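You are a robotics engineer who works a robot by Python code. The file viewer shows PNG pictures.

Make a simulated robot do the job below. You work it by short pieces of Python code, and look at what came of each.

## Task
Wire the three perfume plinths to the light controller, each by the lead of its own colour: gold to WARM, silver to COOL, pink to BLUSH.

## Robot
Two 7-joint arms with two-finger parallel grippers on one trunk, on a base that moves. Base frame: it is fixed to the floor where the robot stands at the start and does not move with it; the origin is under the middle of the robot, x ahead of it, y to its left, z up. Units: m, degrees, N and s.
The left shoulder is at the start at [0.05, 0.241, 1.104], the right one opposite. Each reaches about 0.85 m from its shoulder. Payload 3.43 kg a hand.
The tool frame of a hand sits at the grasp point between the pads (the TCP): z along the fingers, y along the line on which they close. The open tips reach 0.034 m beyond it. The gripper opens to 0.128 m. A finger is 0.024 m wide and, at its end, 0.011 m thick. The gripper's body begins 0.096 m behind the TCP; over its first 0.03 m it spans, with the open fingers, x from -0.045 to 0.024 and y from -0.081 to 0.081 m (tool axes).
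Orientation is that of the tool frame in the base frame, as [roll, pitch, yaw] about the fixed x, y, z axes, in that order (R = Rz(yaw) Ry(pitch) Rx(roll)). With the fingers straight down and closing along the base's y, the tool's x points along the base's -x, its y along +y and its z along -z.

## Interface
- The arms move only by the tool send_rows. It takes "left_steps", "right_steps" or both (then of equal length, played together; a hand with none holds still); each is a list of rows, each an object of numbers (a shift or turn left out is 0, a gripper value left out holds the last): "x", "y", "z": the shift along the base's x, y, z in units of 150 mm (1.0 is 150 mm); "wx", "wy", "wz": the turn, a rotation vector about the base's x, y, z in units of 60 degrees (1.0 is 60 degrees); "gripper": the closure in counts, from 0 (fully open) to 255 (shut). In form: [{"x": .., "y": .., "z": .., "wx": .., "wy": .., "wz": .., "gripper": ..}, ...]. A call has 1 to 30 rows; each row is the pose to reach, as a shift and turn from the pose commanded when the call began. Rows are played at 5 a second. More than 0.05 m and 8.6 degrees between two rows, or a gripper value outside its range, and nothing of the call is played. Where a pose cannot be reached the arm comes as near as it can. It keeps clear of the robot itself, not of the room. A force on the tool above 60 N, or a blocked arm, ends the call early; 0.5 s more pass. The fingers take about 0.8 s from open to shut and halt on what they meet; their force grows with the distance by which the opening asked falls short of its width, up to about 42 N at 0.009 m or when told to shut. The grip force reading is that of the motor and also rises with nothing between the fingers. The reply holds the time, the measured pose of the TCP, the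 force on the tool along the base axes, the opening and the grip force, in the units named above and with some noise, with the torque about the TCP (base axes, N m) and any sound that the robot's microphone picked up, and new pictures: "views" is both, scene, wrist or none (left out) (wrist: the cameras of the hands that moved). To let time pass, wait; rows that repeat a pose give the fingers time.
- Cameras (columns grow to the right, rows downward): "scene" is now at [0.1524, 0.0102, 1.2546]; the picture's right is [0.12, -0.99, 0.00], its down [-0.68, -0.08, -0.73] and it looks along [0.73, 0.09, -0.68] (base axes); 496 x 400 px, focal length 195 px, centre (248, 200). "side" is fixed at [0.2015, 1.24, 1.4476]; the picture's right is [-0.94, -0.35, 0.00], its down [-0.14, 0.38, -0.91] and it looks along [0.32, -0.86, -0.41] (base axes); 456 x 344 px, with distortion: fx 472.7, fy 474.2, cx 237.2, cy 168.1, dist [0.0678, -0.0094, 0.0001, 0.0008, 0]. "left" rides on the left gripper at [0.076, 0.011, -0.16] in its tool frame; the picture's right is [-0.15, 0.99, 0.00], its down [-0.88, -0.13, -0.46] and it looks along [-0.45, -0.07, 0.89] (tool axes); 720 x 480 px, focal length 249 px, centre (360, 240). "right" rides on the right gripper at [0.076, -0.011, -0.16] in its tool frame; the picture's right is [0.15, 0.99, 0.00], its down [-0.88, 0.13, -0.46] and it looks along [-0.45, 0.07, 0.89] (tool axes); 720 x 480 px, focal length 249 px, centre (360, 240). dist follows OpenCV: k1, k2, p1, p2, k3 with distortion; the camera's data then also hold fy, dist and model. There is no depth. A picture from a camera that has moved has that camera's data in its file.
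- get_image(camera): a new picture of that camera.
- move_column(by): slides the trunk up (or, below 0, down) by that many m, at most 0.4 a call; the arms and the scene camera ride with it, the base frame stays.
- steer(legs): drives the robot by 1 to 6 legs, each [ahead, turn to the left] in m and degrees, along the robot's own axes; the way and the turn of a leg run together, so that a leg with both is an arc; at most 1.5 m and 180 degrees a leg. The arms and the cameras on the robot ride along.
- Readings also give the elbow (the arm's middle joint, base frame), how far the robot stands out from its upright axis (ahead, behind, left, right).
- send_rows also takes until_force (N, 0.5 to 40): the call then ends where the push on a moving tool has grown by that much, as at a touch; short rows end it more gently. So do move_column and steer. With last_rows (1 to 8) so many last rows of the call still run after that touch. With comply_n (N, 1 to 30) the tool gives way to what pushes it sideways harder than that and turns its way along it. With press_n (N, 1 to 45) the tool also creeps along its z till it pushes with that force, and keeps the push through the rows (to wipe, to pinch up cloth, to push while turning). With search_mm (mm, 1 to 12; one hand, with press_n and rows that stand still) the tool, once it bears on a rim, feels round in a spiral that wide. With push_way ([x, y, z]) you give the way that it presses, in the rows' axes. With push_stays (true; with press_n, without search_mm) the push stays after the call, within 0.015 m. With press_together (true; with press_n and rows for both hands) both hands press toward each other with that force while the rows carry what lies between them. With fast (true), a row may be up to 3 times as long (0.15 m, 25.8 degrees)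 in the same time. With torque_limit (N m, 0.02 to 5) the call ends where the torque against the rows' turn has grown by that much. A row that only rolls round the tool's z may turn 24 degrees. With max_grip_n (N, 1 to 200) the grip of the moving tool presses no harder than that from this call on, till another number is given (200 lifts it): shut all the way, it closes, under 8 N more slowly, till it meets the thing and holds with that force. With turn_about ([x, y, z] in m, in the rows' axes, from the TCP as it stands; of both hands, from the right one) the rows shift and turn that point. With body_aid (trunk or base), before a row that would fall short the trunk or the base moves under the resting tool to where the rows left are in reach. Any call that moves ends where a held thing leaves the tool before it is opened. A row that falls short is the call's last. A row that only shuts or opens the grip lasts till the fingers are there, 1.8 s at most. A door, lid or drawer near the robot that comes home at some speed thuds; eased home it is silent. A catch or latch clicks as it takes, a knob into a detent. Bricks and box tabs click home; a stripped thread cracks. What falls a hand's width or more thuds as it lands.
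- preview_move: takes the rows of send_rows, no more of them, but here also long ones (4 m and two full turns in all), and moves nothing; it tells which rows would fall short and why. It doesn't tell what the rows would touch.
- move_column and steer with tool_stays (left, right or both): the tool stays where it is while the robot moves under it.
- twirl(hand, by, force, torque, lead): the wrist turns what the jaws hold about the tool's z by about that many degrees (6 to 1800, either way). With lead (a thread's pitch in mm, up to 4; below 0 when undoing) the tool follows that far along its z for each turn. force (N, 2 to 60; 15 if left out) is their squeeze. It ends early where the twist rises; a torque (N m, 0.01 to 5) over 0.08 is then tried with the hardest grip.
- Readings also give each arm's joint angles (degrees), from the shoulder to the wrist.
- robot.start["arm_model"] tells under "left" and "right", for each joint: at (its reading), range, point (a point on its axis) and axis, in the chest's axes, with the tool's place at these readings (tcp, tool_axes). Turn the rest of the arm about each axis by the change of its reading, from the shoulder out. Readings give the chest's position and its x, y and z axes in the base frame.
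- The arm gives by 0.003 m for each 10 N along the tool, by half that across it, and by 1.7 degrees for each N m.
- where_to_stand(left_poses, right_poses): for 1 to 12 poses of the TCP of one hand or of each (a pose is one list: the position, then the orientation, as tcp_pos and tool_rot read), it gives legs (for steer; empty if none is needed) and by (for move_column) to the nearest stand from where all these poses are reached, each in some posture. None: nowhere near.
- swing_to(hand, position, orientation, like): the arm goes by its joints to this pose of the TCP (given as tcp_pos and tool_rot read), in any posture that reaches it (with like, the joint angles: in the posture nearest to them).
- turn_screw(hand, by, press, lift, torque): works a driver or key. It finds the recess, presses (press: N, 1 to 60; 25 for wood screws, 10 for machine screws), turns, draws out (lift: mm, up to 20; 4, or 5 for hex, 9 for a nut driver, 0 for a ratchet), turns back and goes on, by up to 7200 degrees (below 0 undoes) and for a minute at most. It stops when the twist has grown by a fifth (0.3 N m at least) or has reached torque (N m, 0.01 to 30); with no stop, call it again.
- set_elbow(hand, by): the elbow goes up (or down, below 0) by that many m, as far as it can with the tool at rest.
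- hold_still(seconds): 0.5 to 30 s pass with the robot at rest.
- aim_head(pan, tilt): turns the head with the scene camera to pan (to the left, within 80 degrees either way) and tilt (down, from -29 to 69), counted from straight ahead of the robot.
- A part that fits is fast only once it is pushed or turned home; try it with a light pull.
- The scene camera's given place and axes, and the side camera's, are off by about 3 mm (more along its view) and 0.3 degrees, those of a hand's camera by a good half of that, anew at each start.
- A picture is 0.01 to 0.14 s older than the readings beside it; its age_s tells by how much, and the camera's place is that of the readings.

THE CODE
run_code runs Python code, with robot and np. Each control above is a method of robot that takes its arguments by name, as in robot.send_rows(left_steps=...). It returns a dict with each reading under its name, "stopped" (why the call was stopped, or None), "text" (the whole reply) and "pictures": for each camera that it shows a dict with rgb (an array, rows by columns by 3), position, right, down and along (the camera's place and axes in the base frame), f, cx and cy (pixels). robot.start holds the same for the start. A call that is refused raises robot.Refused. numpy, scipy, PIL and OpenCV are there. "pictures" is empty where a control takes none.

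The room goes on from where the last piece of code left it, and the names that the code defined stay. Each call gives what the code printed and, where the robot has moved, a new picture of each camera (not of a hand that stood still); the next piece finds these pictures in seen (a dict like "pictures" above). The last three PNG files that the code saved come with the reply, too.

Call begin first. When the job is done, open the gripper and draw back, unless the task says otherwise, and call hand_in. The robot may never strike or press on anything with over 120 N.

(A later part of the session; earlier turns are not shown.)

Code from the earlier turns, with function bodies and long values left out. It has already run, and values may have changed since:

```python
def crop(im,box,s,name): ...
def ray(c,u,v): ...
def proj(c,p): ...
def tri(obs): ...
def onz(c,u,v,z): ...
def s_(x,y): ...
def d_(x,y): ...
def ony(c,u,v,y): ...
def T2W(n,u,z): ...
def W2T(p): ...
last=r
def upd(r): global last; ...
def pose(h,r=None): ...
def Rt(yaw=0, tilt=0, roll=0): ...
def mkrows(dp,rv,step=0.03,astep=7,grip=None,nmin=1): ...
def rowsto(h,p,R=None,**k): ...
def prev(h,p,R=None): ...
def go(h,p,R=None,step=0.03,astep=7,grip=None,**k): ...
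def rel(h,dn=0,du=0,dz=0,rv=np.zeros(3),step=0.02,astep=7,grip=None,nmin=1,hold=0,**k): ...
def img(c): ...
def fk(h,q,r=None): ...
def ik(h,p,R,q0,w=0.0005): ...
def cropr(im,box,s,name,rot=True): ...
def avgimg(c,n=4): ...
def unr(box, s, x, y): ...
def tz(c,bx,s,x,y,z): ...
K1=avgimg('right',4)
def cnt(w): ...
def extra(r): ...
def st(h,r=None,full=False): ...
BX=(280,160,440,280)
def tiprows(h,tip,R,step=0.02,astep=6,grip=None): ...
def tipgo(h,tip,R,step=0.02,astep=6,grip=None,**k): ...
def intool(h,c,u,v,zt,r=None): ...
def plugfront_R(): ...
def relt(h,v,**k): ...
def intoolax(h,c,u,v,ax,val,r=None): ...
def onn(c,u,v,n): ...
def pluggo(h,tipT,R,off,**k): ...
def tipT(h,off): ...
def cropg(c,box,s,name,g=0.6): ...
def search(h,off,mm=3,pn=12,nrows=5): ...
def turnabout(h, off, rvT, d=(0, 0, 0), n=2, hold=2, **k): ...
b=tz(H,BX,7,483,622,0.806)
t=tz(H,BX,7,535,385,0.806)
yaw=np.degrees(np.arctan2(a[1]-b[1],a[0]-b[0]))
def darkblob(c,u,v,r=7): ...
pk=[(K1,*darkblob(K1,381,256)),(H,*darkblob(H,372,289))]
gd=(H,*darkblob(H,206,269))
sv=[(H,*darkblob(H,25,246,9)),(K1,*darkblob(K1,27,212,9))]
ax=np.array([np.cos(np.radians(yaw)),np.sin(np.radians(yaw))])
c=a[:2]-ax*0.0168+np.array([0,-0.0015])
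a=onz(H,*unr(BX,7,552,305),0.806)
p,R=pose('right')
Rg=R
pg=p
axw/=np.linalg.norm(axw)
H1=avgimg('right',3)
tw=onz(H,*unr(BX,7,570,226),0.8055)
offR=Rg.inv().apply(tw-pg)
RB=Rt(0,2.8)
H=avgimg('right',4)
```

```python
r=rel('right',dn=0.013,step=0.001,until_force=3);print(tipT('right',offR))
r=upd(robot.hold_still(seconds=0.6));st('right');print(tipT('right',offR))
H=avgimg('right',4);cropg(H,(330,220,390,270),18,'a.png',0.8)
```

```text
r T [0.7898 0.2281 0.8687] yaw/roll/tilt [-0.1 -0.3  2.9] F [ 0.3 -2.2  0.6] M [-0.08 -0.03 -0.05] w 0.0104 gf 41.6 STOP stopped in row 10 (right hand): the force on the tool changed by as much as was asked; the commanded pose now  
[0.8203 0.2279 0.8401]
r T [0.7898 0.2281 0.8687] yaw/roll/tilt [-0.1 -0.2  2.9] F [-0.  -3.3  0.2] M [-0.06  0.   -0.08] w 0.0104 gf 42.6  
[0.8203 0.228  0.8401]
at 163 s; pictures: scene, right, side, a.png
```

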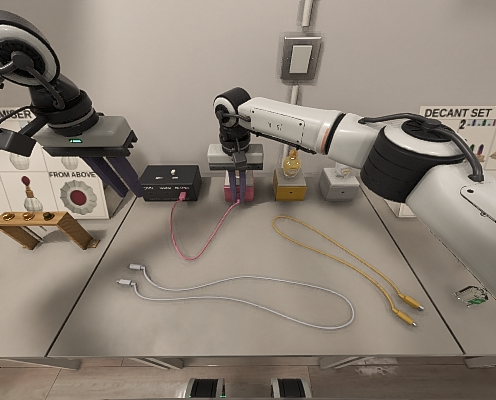

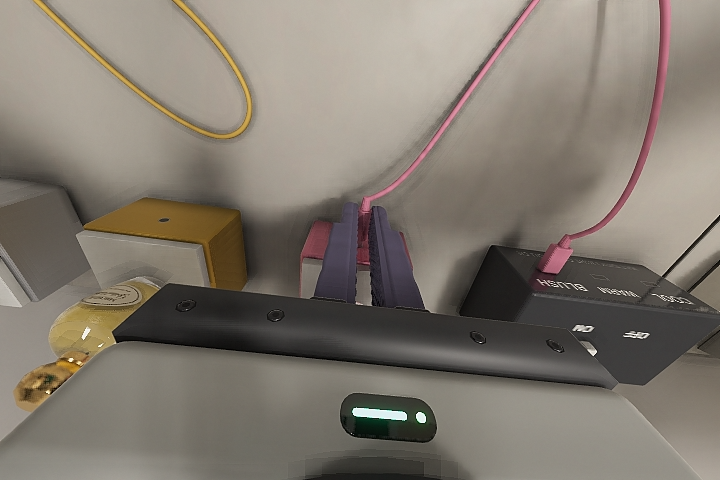

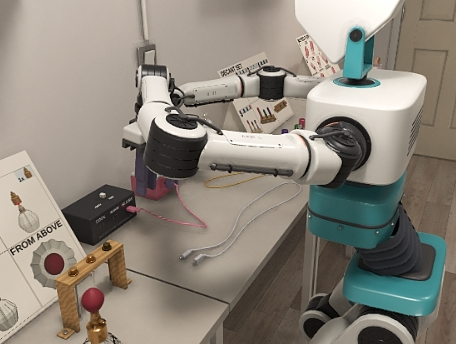

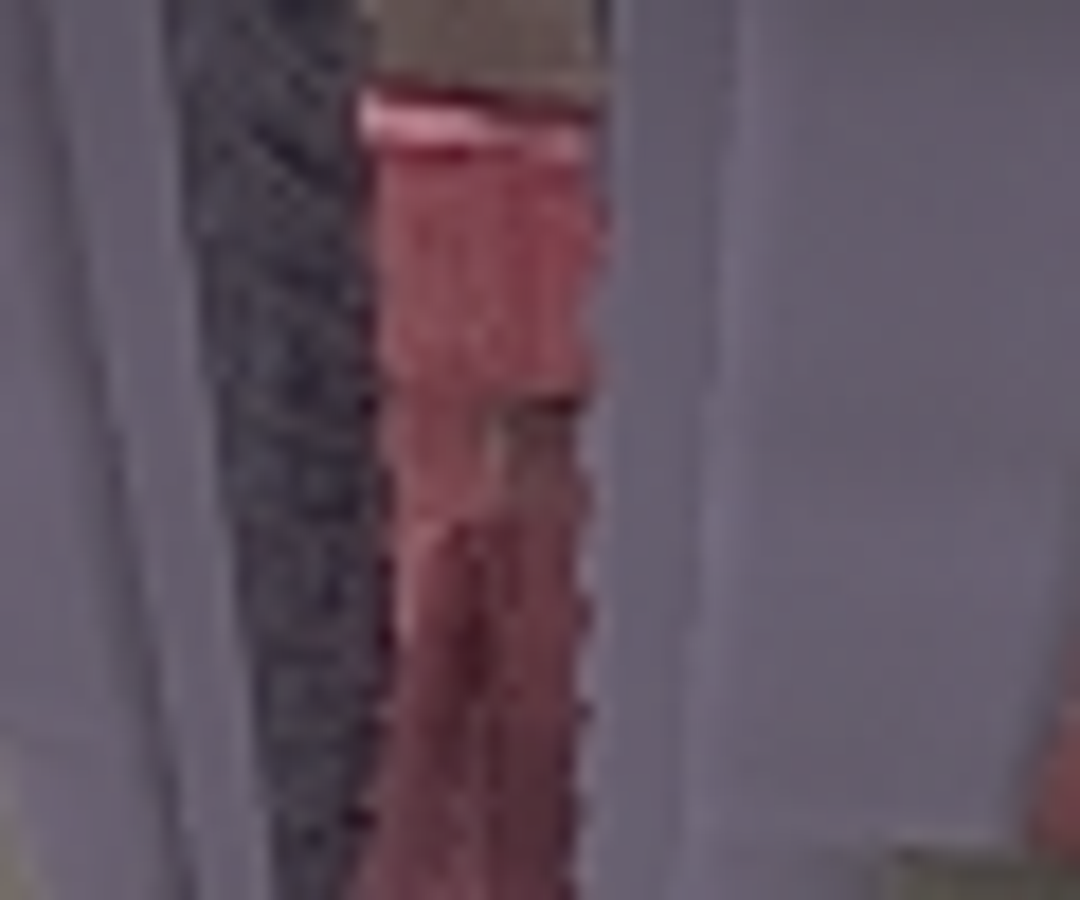

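```python
def FT(h):return W2T(last[h+'_wrist_force'])
def pushin(h,off,nmax,fmax=18,steps=12,dn=0.0015):
    tot=0;snap=False
    for i in range(steps):
        f=FT(h)
        d=(dn,float(np.clip(f[1]*0.00025,-0.001,0.001)),float(np.clip(f[2]*0.0002,-0.001,0.001)))
        r=turnabout(h,off,(0,-0.1 if f[0]<-3 else 0,0),d=d,n=1,hold=3);tot+=dn
        if 'heard' in r['text']:snap=True
        if FT(h)[0]<-fmax or tipT(h,off)[0]>nmax or (snap and FT(h)[0]<-9):break
    return snap
print(pushin('right',offR,0.8305))
H=avgimg('right',4);cropg(H,(330,220,390,270),18,'a.png',0.8)
```

```text
r T [0.7906 0.2274 0.8687] yaw/roll/tilt [-0.  -0.2  2.6] F [-3.3 -1.  -0.3] M [-0.06  0.04 -0.04] w 0.0104 gf 42.2  
    [0.8209 0.2273 0.8399]
r T [0.7908 0.228  0.8688] yaw/roll/tilt [-0.2 -0.2  2.5] F [-4.4 -1.1  0.2] M [-0.07  0.1  -0.04] w 0.0104 gf 41.8  
    [0.8211 0.2278 0.8399]
r T [0.7912 0.2281 0.8688] yaw/roll/tilt [-0.  -0.3  2.4] F [-5.7 -2.4  0.6] M [-0.06  0.12 -0.07] w 0.0104 gf 42.5  
    [0.8215 0.2279 0.8399]
r T [0.7927 0.2277 0.8689] yaw/roll/tilt [ 0.2 -0.2  2.5] F [-5.5 -1.9  0.2] M [-0.05  0.2  -0.02] w 0.0104 gf 41.8  
    [0.8231 0.2277 0.84  ]
r T [0.7932 0.2278 0.8688] yaw/roll/tilt [ 0.3 -0.2  2.8] F [-8.8 -2.6  0.6] M [-0.1   0.22 -0.04] w 0.0104 gf 42.0  
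    [0.8237 0.2279 0.8401]
r T [0.7924 0.2278 0.8676] yaw/roll/tilt [ 0.3 -0.3  2.5] F [-9.8 -1.6 -0.2] M [-0.07  0.29 -0.05] w 0.0104 gf 42.0  
    [0.8228 0.2278 0.8387]
r T [0.794  0.2276 0.8681] yaw/roll/tilt [ 0.3 -0.2  2.5] F [-12.1  -1.1   0.9] M [-0.04  0.31 -0.01] w 0.0104 gf 41.8  
    [0.8243 0.2276 0.8392]
r T [0.7963 0.227  0.8686] yaw/roll/tilt [ 0.3 -0.2  2.8] F [-8.2 -0.2  1. ] M [-0.01  0.21 -0.03] w 0.0104 gf 41.7  
  >> heard: snap
    [0.8268 0.2271 0.8399]
r T [0.7968 0.227  0.8686] yaw/roll/tilt [ 0.5 -0.2  2.9] F [-9.8 -0.5  0.7] M [-0.02  0.28 -0.06] w 0.0104 gf 41.4  
    [0.8274 0.2271 0.84  ]
True
at 171 s; pictures: scene, right, side, a.png
```

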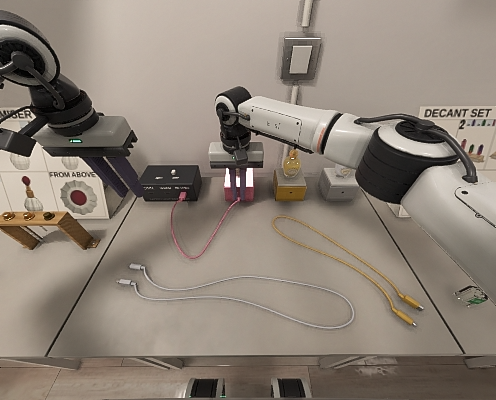

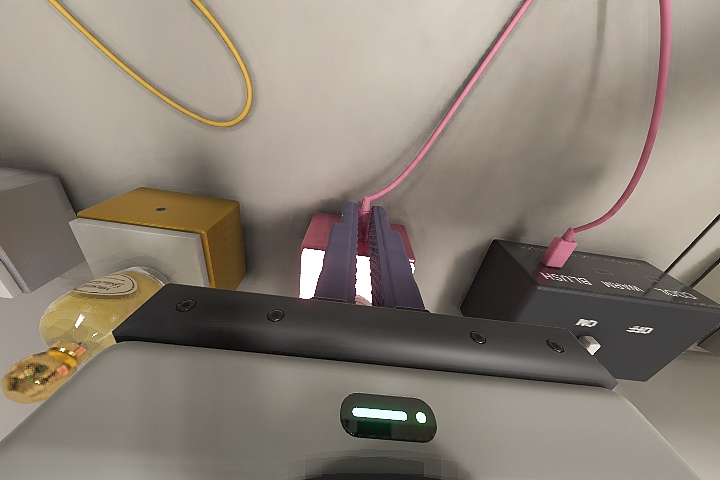

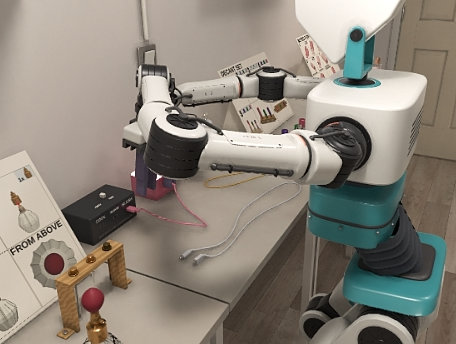

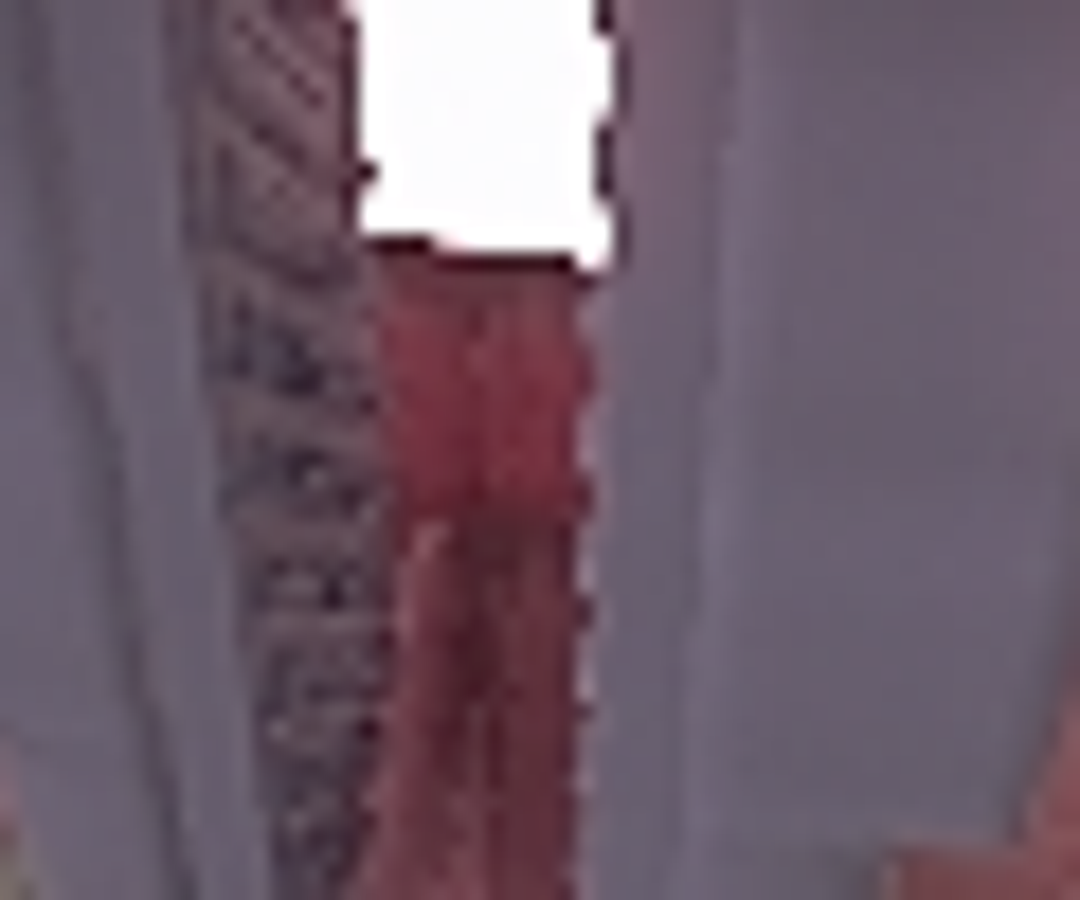

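```python
def finish(h,off,w):
    r=turnabout(h,off,(0,-0.1,0),d=(0.0015,0,0),n=1,hold=3)
    for i in range(8):
        f=FT(h)
        if f[0]>1.8:break
        d=(-0.0025 if f[0]<-5 else -0.0012,float(np.clip(f[1]*0.0002,-0.0007,0.0007)),float(np.clip(f[2]*0.00015,-0.0007,0.0007)))
        turnabout(h,off,(0,0.15 if f[0]<-3 else 0,0),d=d,n=1,hold=3)
    turnabout(h,off,(0,0,0),d=(0.0015,0,0),n=1,hold=2)
    rel(h,grip=cnt(w),hold=3)
    rel(h,dn=-0.002,step=0.004)
    rel(h,dz=0.025,step=0.008)
    rel(h,dn=-0.02,dz=0.04,step=0.015)
finish('right',offR,0.024)
go('right',T2W(0.73,0.17,0.95),Rt(0,15))
H=avgimg('right',3);cropg(H,(280,120,600,330),4,'a.png',0.9)
```

```text
r T [0.7977 0.2278 0.8678] yaw/roll/tilt [ 0.5 -0.   2.6] F [-13.9  -1.    1.3] M [-0.04  0.34 -0.04] w 0.0104 gf 42.2  
    [0.828 0.228 0.839]
r T [0.7976 0.2278 0.8677] yaw/roll/tilt [ 0.5 -0.1  2.9] F [-8.2 -0.1  0.5] M [-0.02  0.27 -0.07] w 0.0104 gf 41.4  
    [0.8281 0.228  0.8391]
r T [0.7973 0.2277 0.8675] yaw/roll/tilt [0.6 0.  3.3] F [-1.7  0.9 -3. ] M [ 0.06  0.17 -0.01] w 0.0104 gf 41.7  
    [0.828  0.2281 0.8391]
r T [0.7972 0.2276 0.8675] yaw/roll/tilt [0.5 0.1 3.5] F [-0.   2.1 -2.9] M [0.06 0.12 0.03] w 0.0104 gf 42.2  
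    [0.828  0.2279 0.8392]
r T [0.7973 0.228  0.8683] yaw/roll/tilt [0.5 0.1 3.7] F [ 0.   2.7 -0.8] M [0.07 0.02 0.05] w 0.0104 gf 41.8  
    [0.8283 0.2284 0.8401]
r T [0.7971 0.2281 0.8682] yaw/roll/tilt [0.3 0.1 4.1] F [ 4.9  2.  -1.7] M [ 0.08 -0.08  0.03] w 0.0104 gf 41.9  
    [0.8283 0.2283 0.8402]
r T [0.7972 0.2281 0.8683] yaw/roll/tilt [0.5 0.  3.7] F [ 1.1  1.6 -0.9] M [ 0.03 -0.02  0.06] w 0.0104 gf 42.6  
    [0.8282 0.2284 0.8401]
r T [0.7984 0.2262 0.8677] yaw/roll/tilt [-0.1  0.   3.7] F [ 0.6  0.4 -0.4] M [-0.02  0.01  0.  ] w 0.0242 gf 0.0  
r T [0.7942 0.2249 0.8677] yaw/roll/tilt [-0.  -0.   3.8] F [-0.5 -0.3  0.3] M [ 0.   -0.03 -0.01] w 0.0242 gf 0.0  
r T [0.794  0.2273 0.8927] yaw/roll/tilt [-0.1  0.1  3.7] F [-0.3  0.1 -0.2] M [ 0.01  0.04 -0.01] w 0.0242 gf 0.1  
r T [0.7751 0.2265 0.9318] yaw/roll/tilt [-0.1  0.1  3.8] F [ 0.3  0.3 -0.2] M [-0.    0.03  0.  ] w 0.0242 gf 0.2  
r T [0.7288 0.1723 0.9487] yaw/roll/tilt [ 0.2 -0.4 14.9] F [ 0.4  0.1 -0.4] M [ 0.    0.   -0.01] w 0.0242 gf 0.1
at 183 s; pictures: scene, right, side, a.png
```

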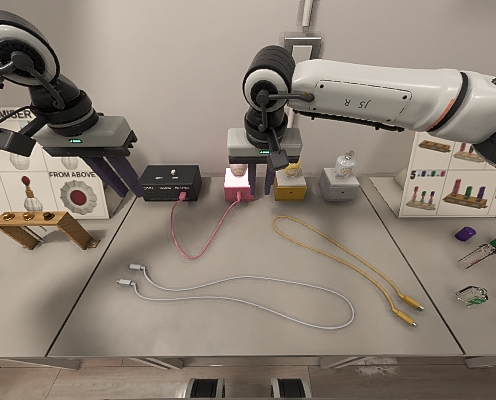

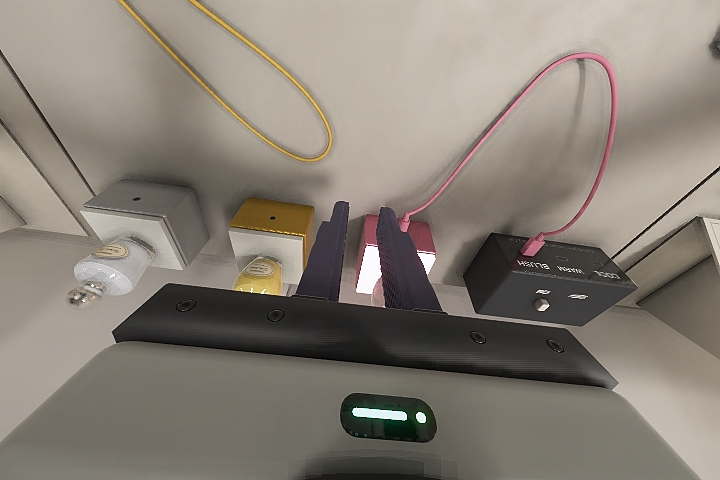

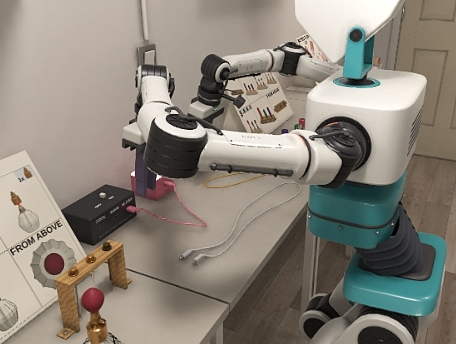

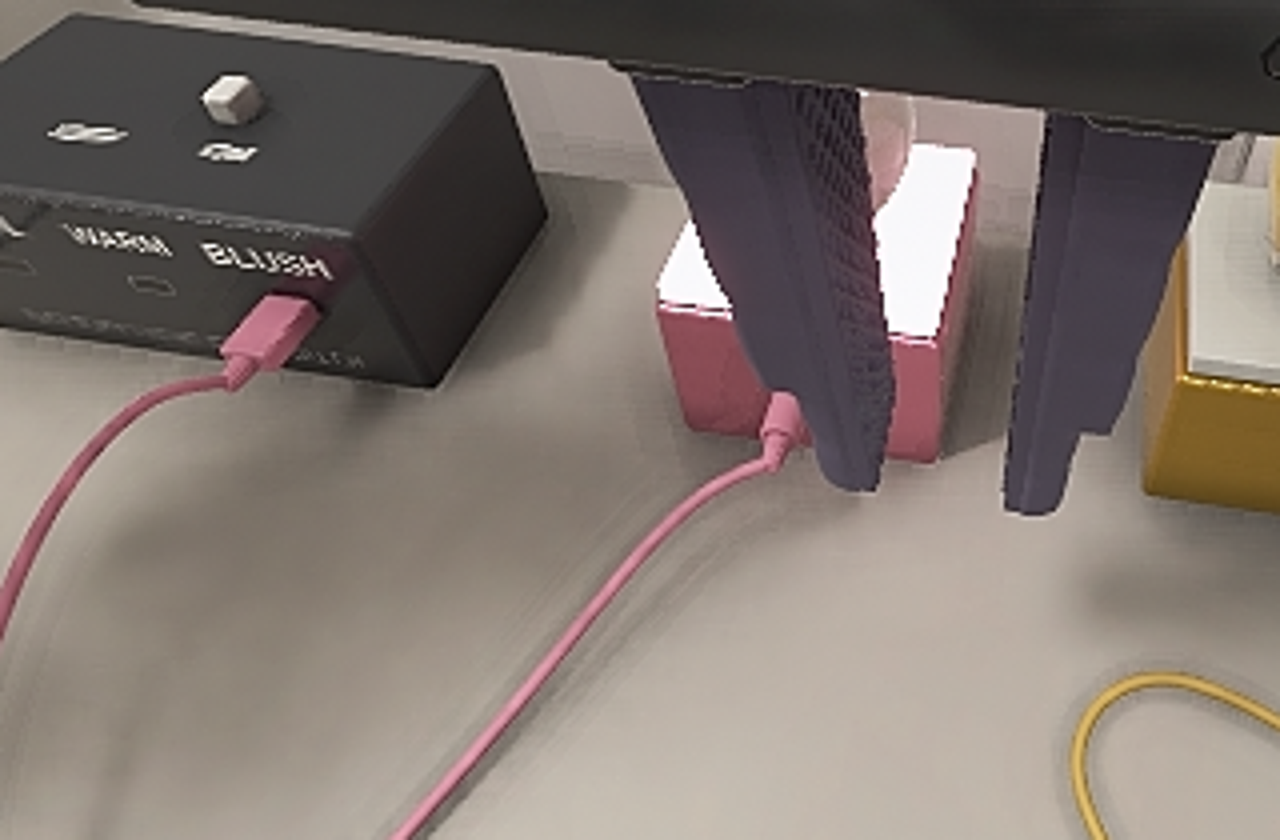

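```python
go('right',T2W(0.62,-0.03,0.97),Rt(0,0))
p=T2W(0.50,-0.145,0.95);R=Rt(-135,0)
print(prev('right',p,R))
def gobig(h,p,R,yaws=None,**k):
    return go(h,p,R,**k)
go('right',T2W(0.55,-0.10,0.97),Rt(-70,0))
go('right',T2W(0.49,-0.155,0.93),Rt(-135,0),grip=cnt(0.03))
go('right',T2W(0.49,-0.155,0.865),Rt(-135,0))
st('right',full=True)
H=avgimg('right',3);cropr(H['rgb'],BX,7,'a.png')
```

```text
r T [ 0.6205 -0.0364  0.9716] yaw/roll/tilt [ 0.1  0.4 -0.2] F [-0.3  0.1 -0.2] M [-0.    0.02  0.  ] w 0.0242 gf 0.1  
every row is in reach
r T [ 0.55   -0.0985  0.9715] yaw/roll/tilt [-70.6  -0.1  -0.2] F [-0.1 -0.  -0.1] M [-0.05 -0.01  0.  ] w 0.0242 gf 0.0  
r T [ 0.4898 -0.1531  0.9283] yaw/roll/tilt [-1.347e+02 -2.000e-01 -1.000e-01] F [ 0.3 -0.4  0. ] M [0.02 0.04 0.01] w 0.0302 gf 0.0  
r T [ 0.4904 -0.1535  0.8647] yaw/roll/tilt [-1.345e+02 -1.000e-01  3.000e-01] F [ 0.1 -0.7 -0.2] M [0.01 0.   0.  ] w 0.0302 gf 0.1  
r T [ 0.4904 -0.1535  0.8647] yaw/roll/tilt [-1.345e+02 -1.000e-01  3.000e-01] F [ 0.1 -0.7 -0.2] M [0.01 0.   0.  ] w 0.0302 gf 0.1  q [ 94.  96. -93. 140. -89.  91.  -1.] elb [ 0.27 -0.35  1.1 ]
at 191 s; pictures: scene, right, side, a.png
```

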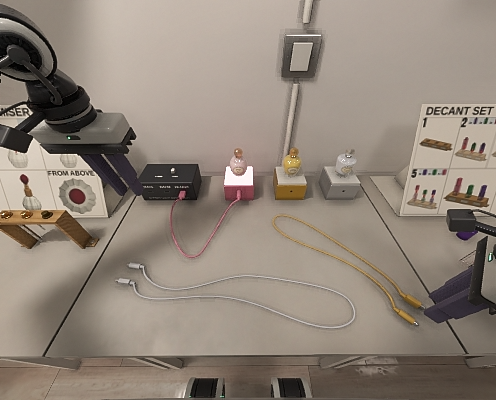

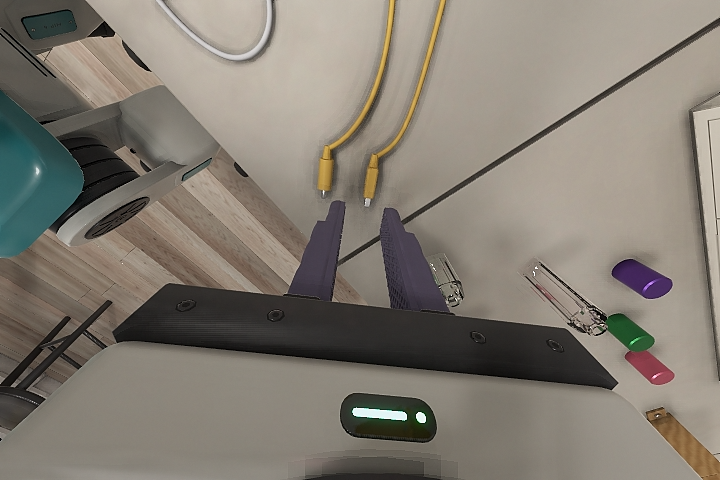

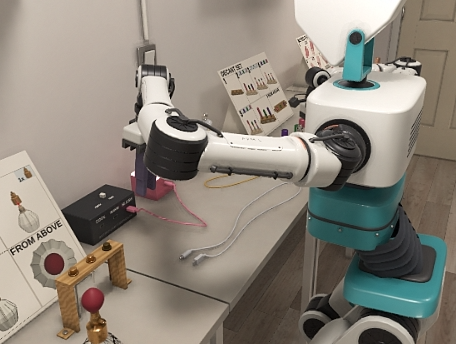

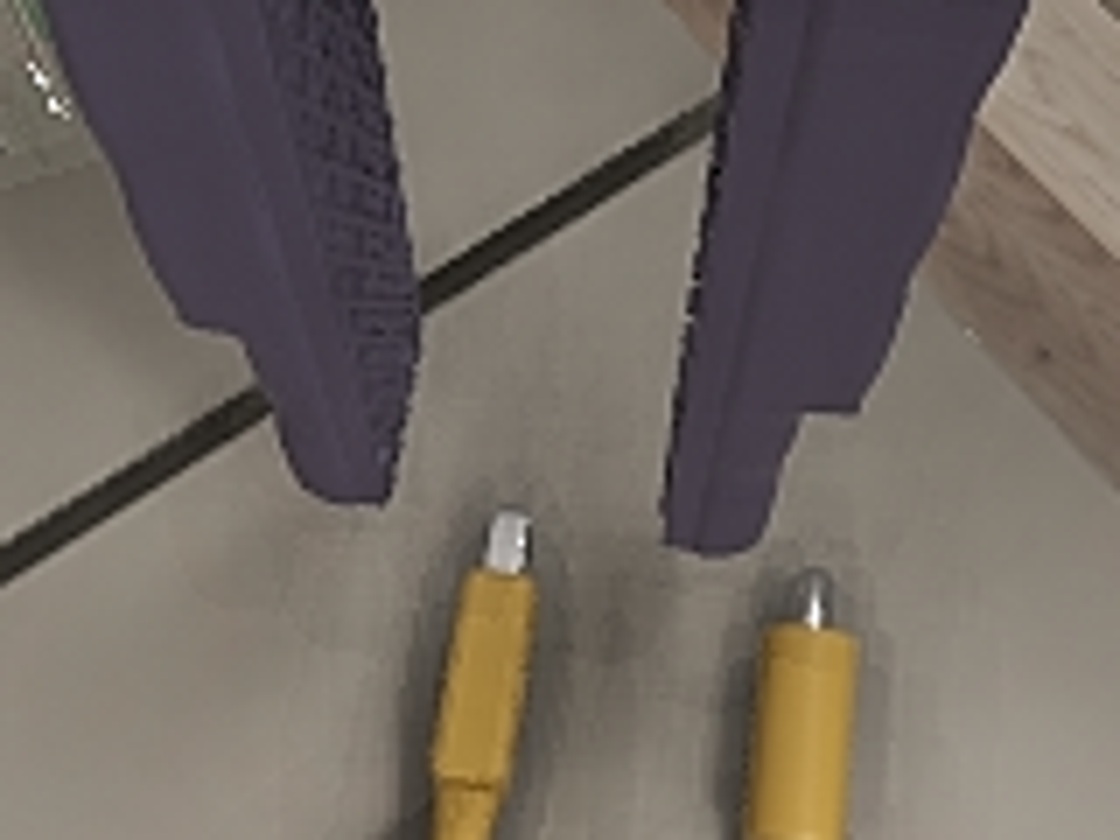

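```python
def aimmetal(H,f,rr,s=7,box=None):
    box=box or BX
    a=tz(H,box,s,*f,0.8155);b=tz(H,box,s,*rr,0.8155)
    yaw=np.degrees(np.arctan2(a[1]-b[1],a[0]-b[0]));print(a,b,yaw,np.linalg.norm(a-b))
    ax=np.array([np.cos(np.radians(yaw)),np.sin(np.radians(yaw))]);lf=np.array([-ax[1],ax[0]])
    c=a[:2]+ax*0.0135-lf*0.0015
    go('right',T2W(c[0],c[1],0.855),Rt(yaw,0),step=0.01,grip=cnt(0.02))
    go('right',T2W(c[0],c[1],0.835),Rt(yaw,0),step=0.005,until_force=3)
aimmetal(H,(503,572),(472,772))
H=avgimg('right',2);cropr(H['rgb'],BX,7,'a.png')
```

```text
[ 0.5011 -0.151   0.8155] [ 0.5181 -0.1332  0.8155] -133.6830875942068 0.02461381725779242
r T [ 0.4906 -0.1604  0.8557] yaw/roll/tilt [-1.34e+02  1.00e-01  4.00e-01] F [-0.1  0.8  0.3] M [ 0.   -0.01 -0.02] w 0.0203 gf 0.0  
r T [ 0.4915 -0.1602  0.8349] yaw/roll/tilt [-133.6    0.2   -0.3] F [ 0.5 -0.3  0.6] M [-0.01  0.02  0.02] w 0.0203 gf 0.0
at 193 s; pictures: scene, right, side, a.png
```

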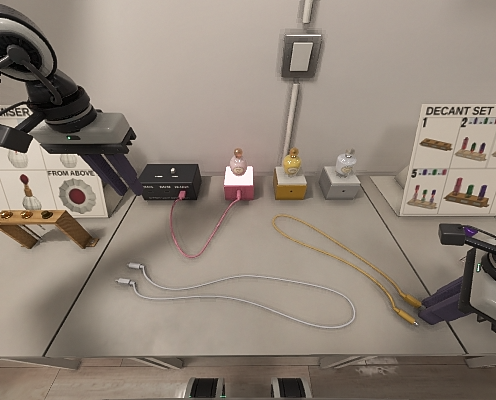

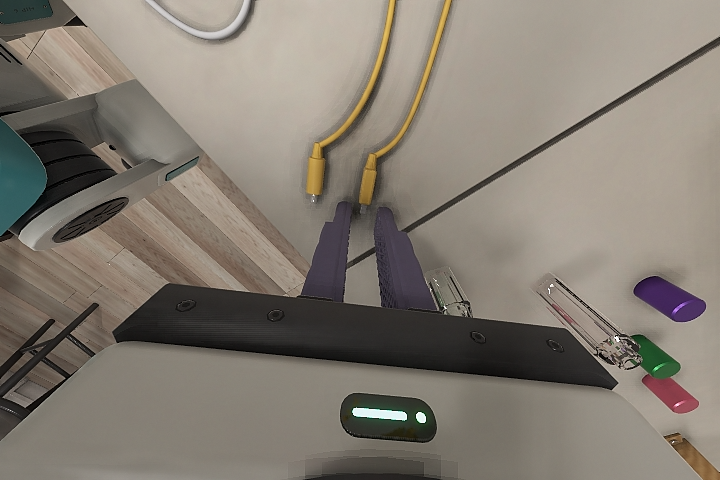

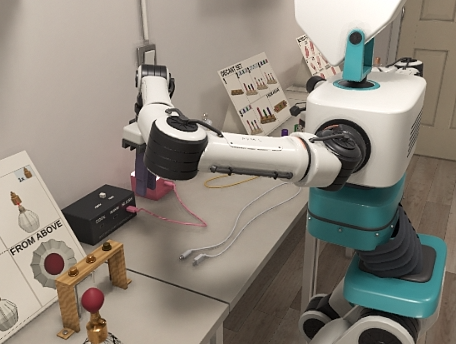

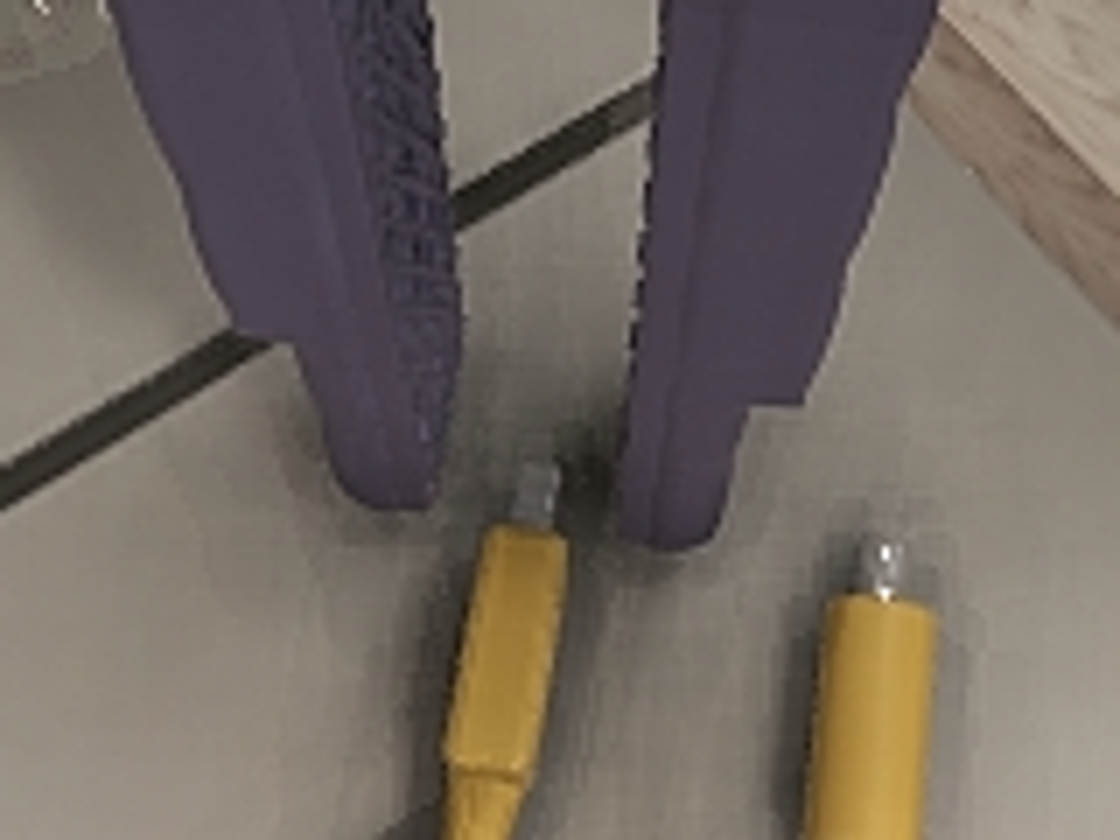

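```python
zt=pose('right')[0][2]-0.8155
bf=intool('right',H,*unr(BX,7,527,531),zt);print(bf)
relt('right',[bf[0]-0.0133,bf[1]-0.0015,0])
H=avgimg('right',2);cropr(H['rgb'],BX,7,'a.png')
rel('right',grip=255,hold=4,max_grip_n=200)
zA=pose('right')[0][2]-0.8078
rel('right',dz=0.03,step=0.01)
H=avgimg('right',2);cropr(H['rgb'],BX,7,'b.png')
```

```text
[0.0134 0.0011 0.0194]
r T [ 0.4915 -0.1601  0.8349] yaw/roll/tilt [-1.335e+02  1.000e-01 -5.000e-01] F [-0.3  0.4  0.3] M [0.02 0.02 0.04] w 0.0203 gf 0.1  
r T [ 0.4915 -0.1601  0.835 ] yaw/roll/tilt [-1.335e+02  1.000e-01 -5.000e-01] F [ 0.3 -0.6 -1. ] M [-0.01  0.04 -0.02] w 0.0031 gf 41.9  
r T [ 0.4905 -0.1604  0.866 ] yaw/roll/tilt [-1.335e+02  1.000e-01 -5.000e-01] F [0.3 0.6 0.5] M [ 0.03  0.01 -0.02] w 0.0031 gf 42.3
at 196 s; pictures: scene, right, side, a.png, b.png
```

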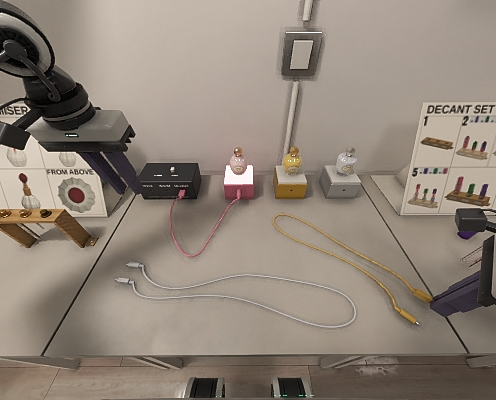

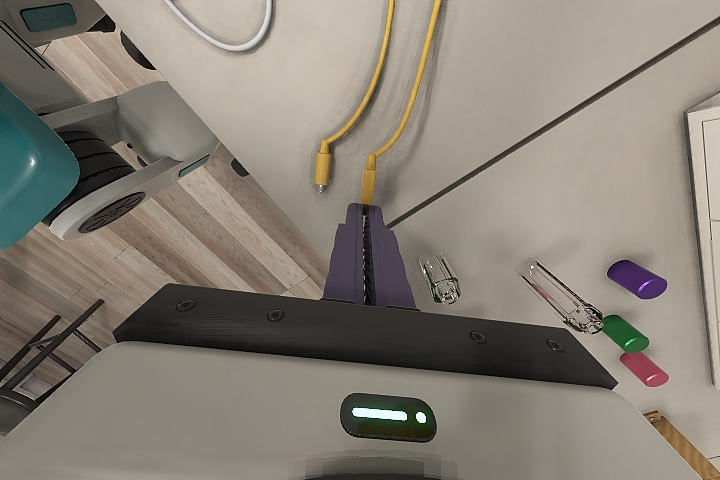

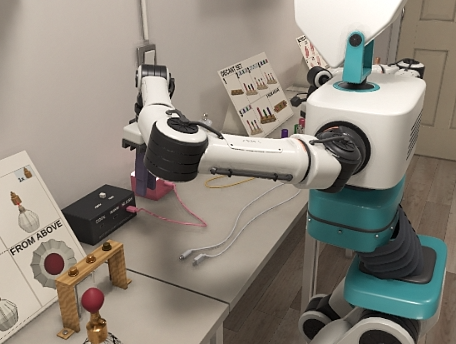

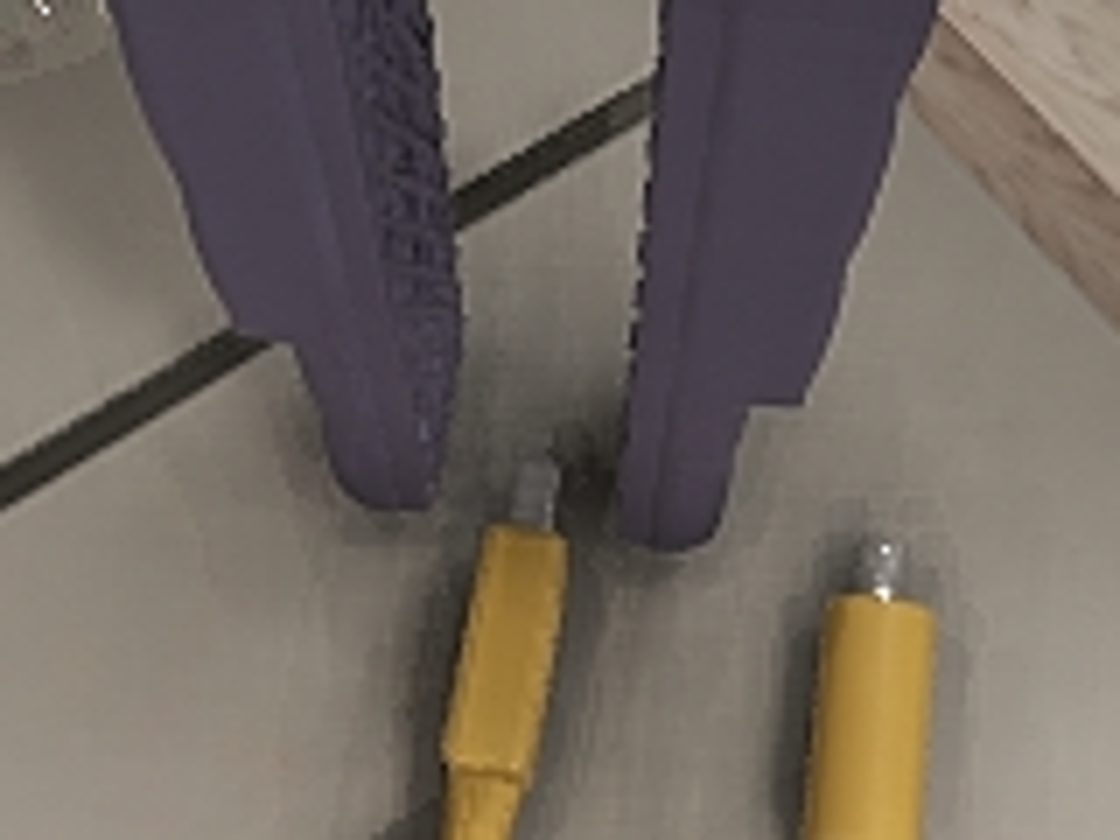

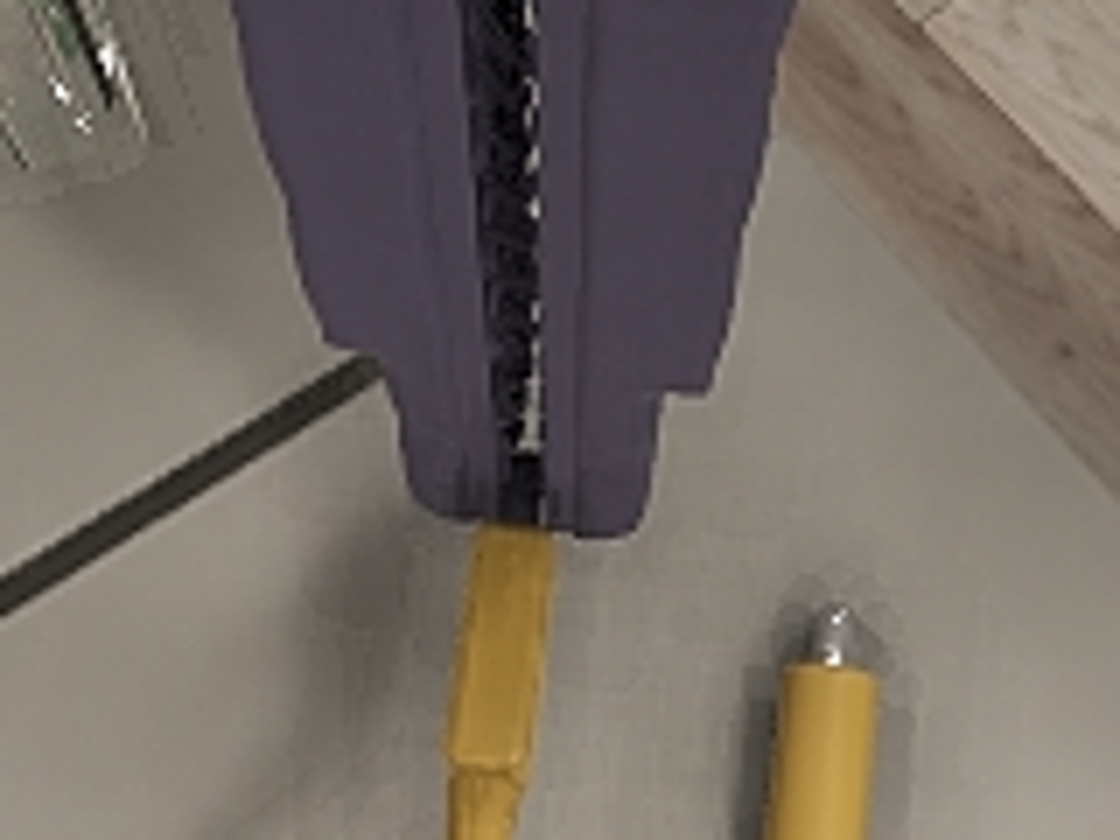

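```python
def scene(name,box=(60,130,496,400),s=3):
    c=img('scene');cropr(c['rgb'],box,s,name,rot=False);return c
go('right',T2W(0.56,-0.11,0.90),Rt(-105,0),step=0.012,astep=4)
scene('a.png')
go('right',T2W(0.64,-0.04,0.92),Rt(-70,0),step=0.012,astep=4)
scene('b.png')
```

```text
r T [ 0.5601 -0.1096  0.899 ] yaw/roll/tilt [-105.1    0.2   -0. ] F [-0.2  0.1  0. ] M [-0.02 -0.    0.03] w 0.0031 gf 42.0  
r T [ 0.6395 -0.04    0.9194] yaw/roll/tilt [-70.3  -0.1   0.1] F [-0.1 -0.3 -0.4] M [0.01 0.01 0.01] w 0.0031 gf 42.2
at 200 s; pictures: scene, right, side, a.png, b.png
```

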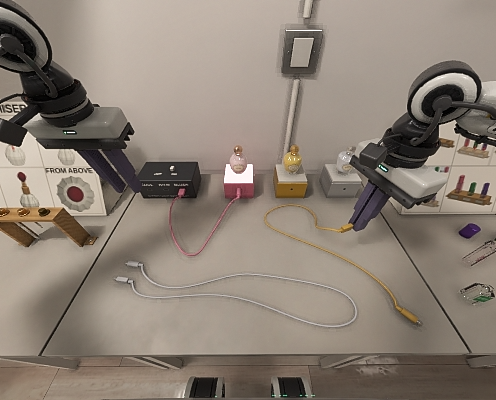

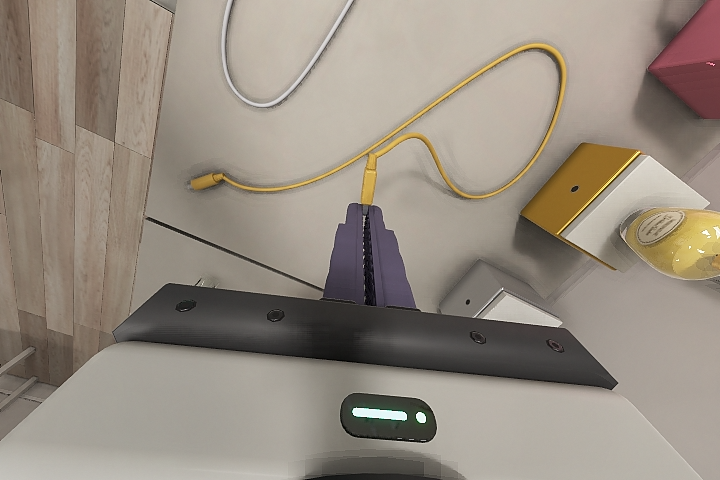

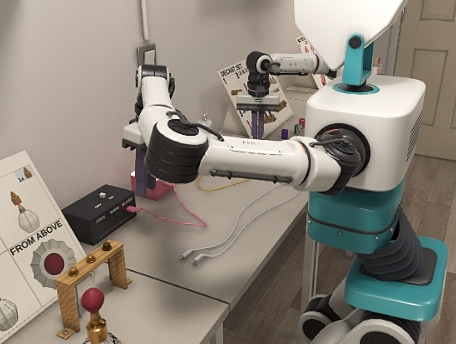

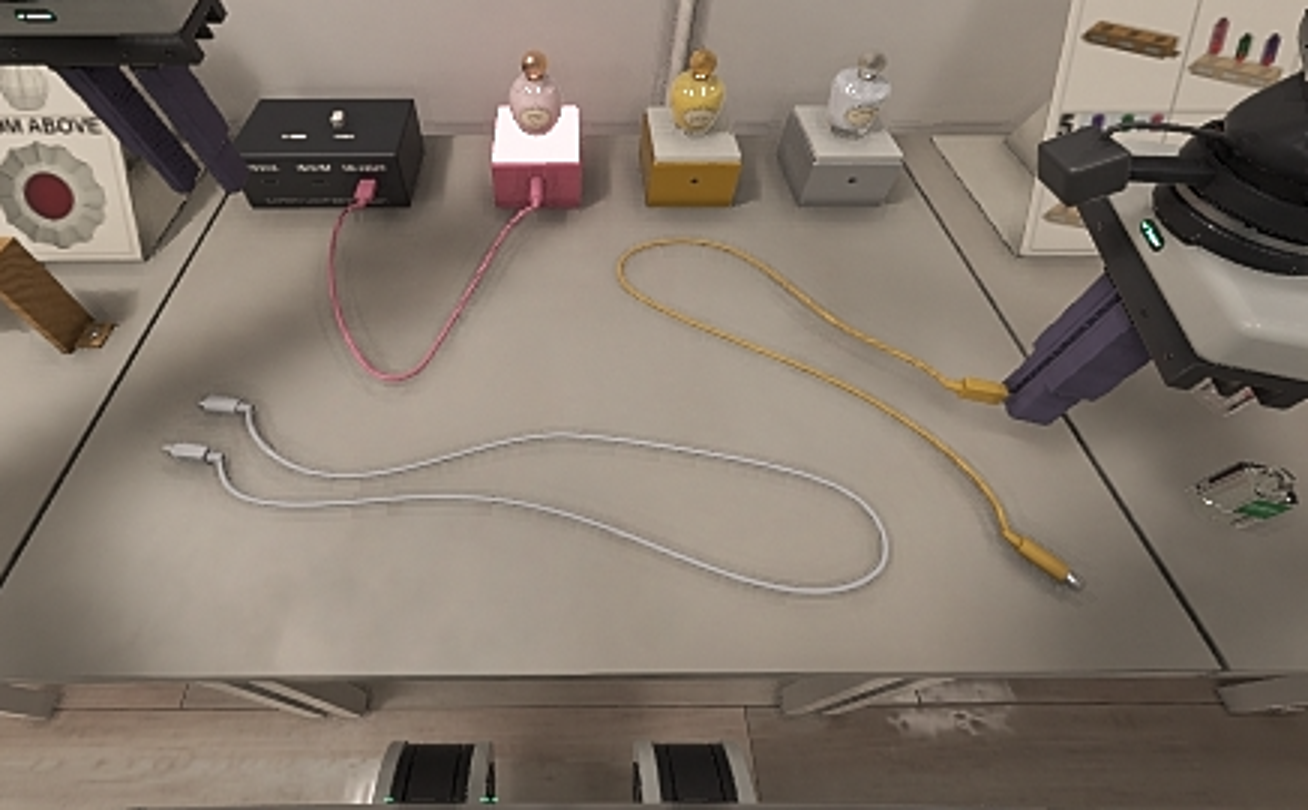

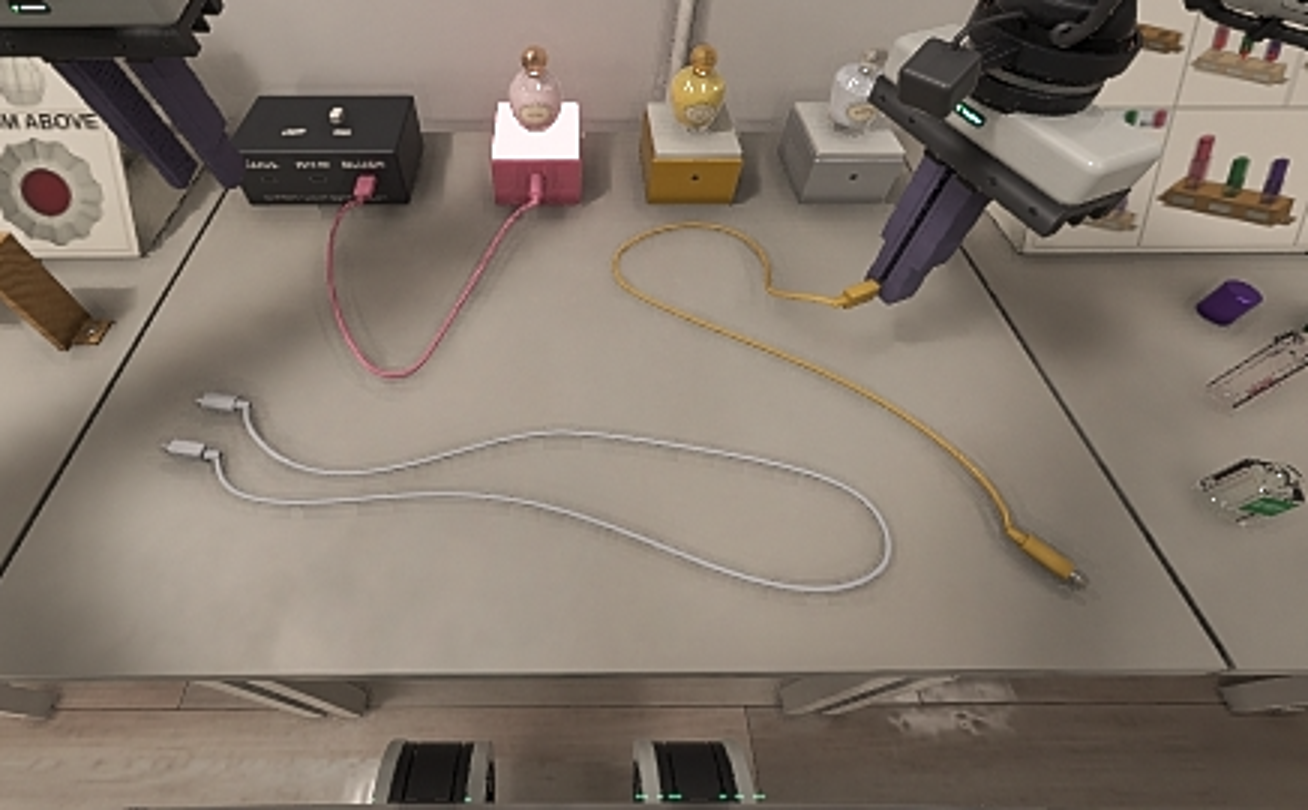

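```python
go('left',T2W(0.66,0.54,1.02),Rt(0,0))
go('right',T2W(0.63,0.05,1.09),Rt(-45,0),step=0.015,astep=4)
scene('a.png',(60,60,496,400))
go('right',T2W(0.62,0.22,1.10),Rt(0,0),step=0.015,astep=4)
scene('b.png',(60,60,496,400))
```

```text
l T [0.6614 0.5413 1.022 ] yaw/roll/tilt [-0.1 -0.3 -0.1] F [ 0.2 -0.8 -0.2] M [-0.04  0.02 -0.02] w 0.0257 gf 0.1  
r T [0.6283 0.0484 1.0908] yaw/roll/tilt [-44.8   0.1  -0.3] F [ 0.9  0.1 -0.3] M [ 0.01 -0.02  0.02] w 0.0031 gf 42.2  
r T [0.6205 0.2219 1.1003] yaw/roll/tilt [-0.  -0.4  0.5] F [-0.5 -0.1 -0.5] M [ 0.   -0.02 -0.06] w 0.0031 gf 42.0
at 208 s; pictures: scene, right, left, side, a.png, b.png
```

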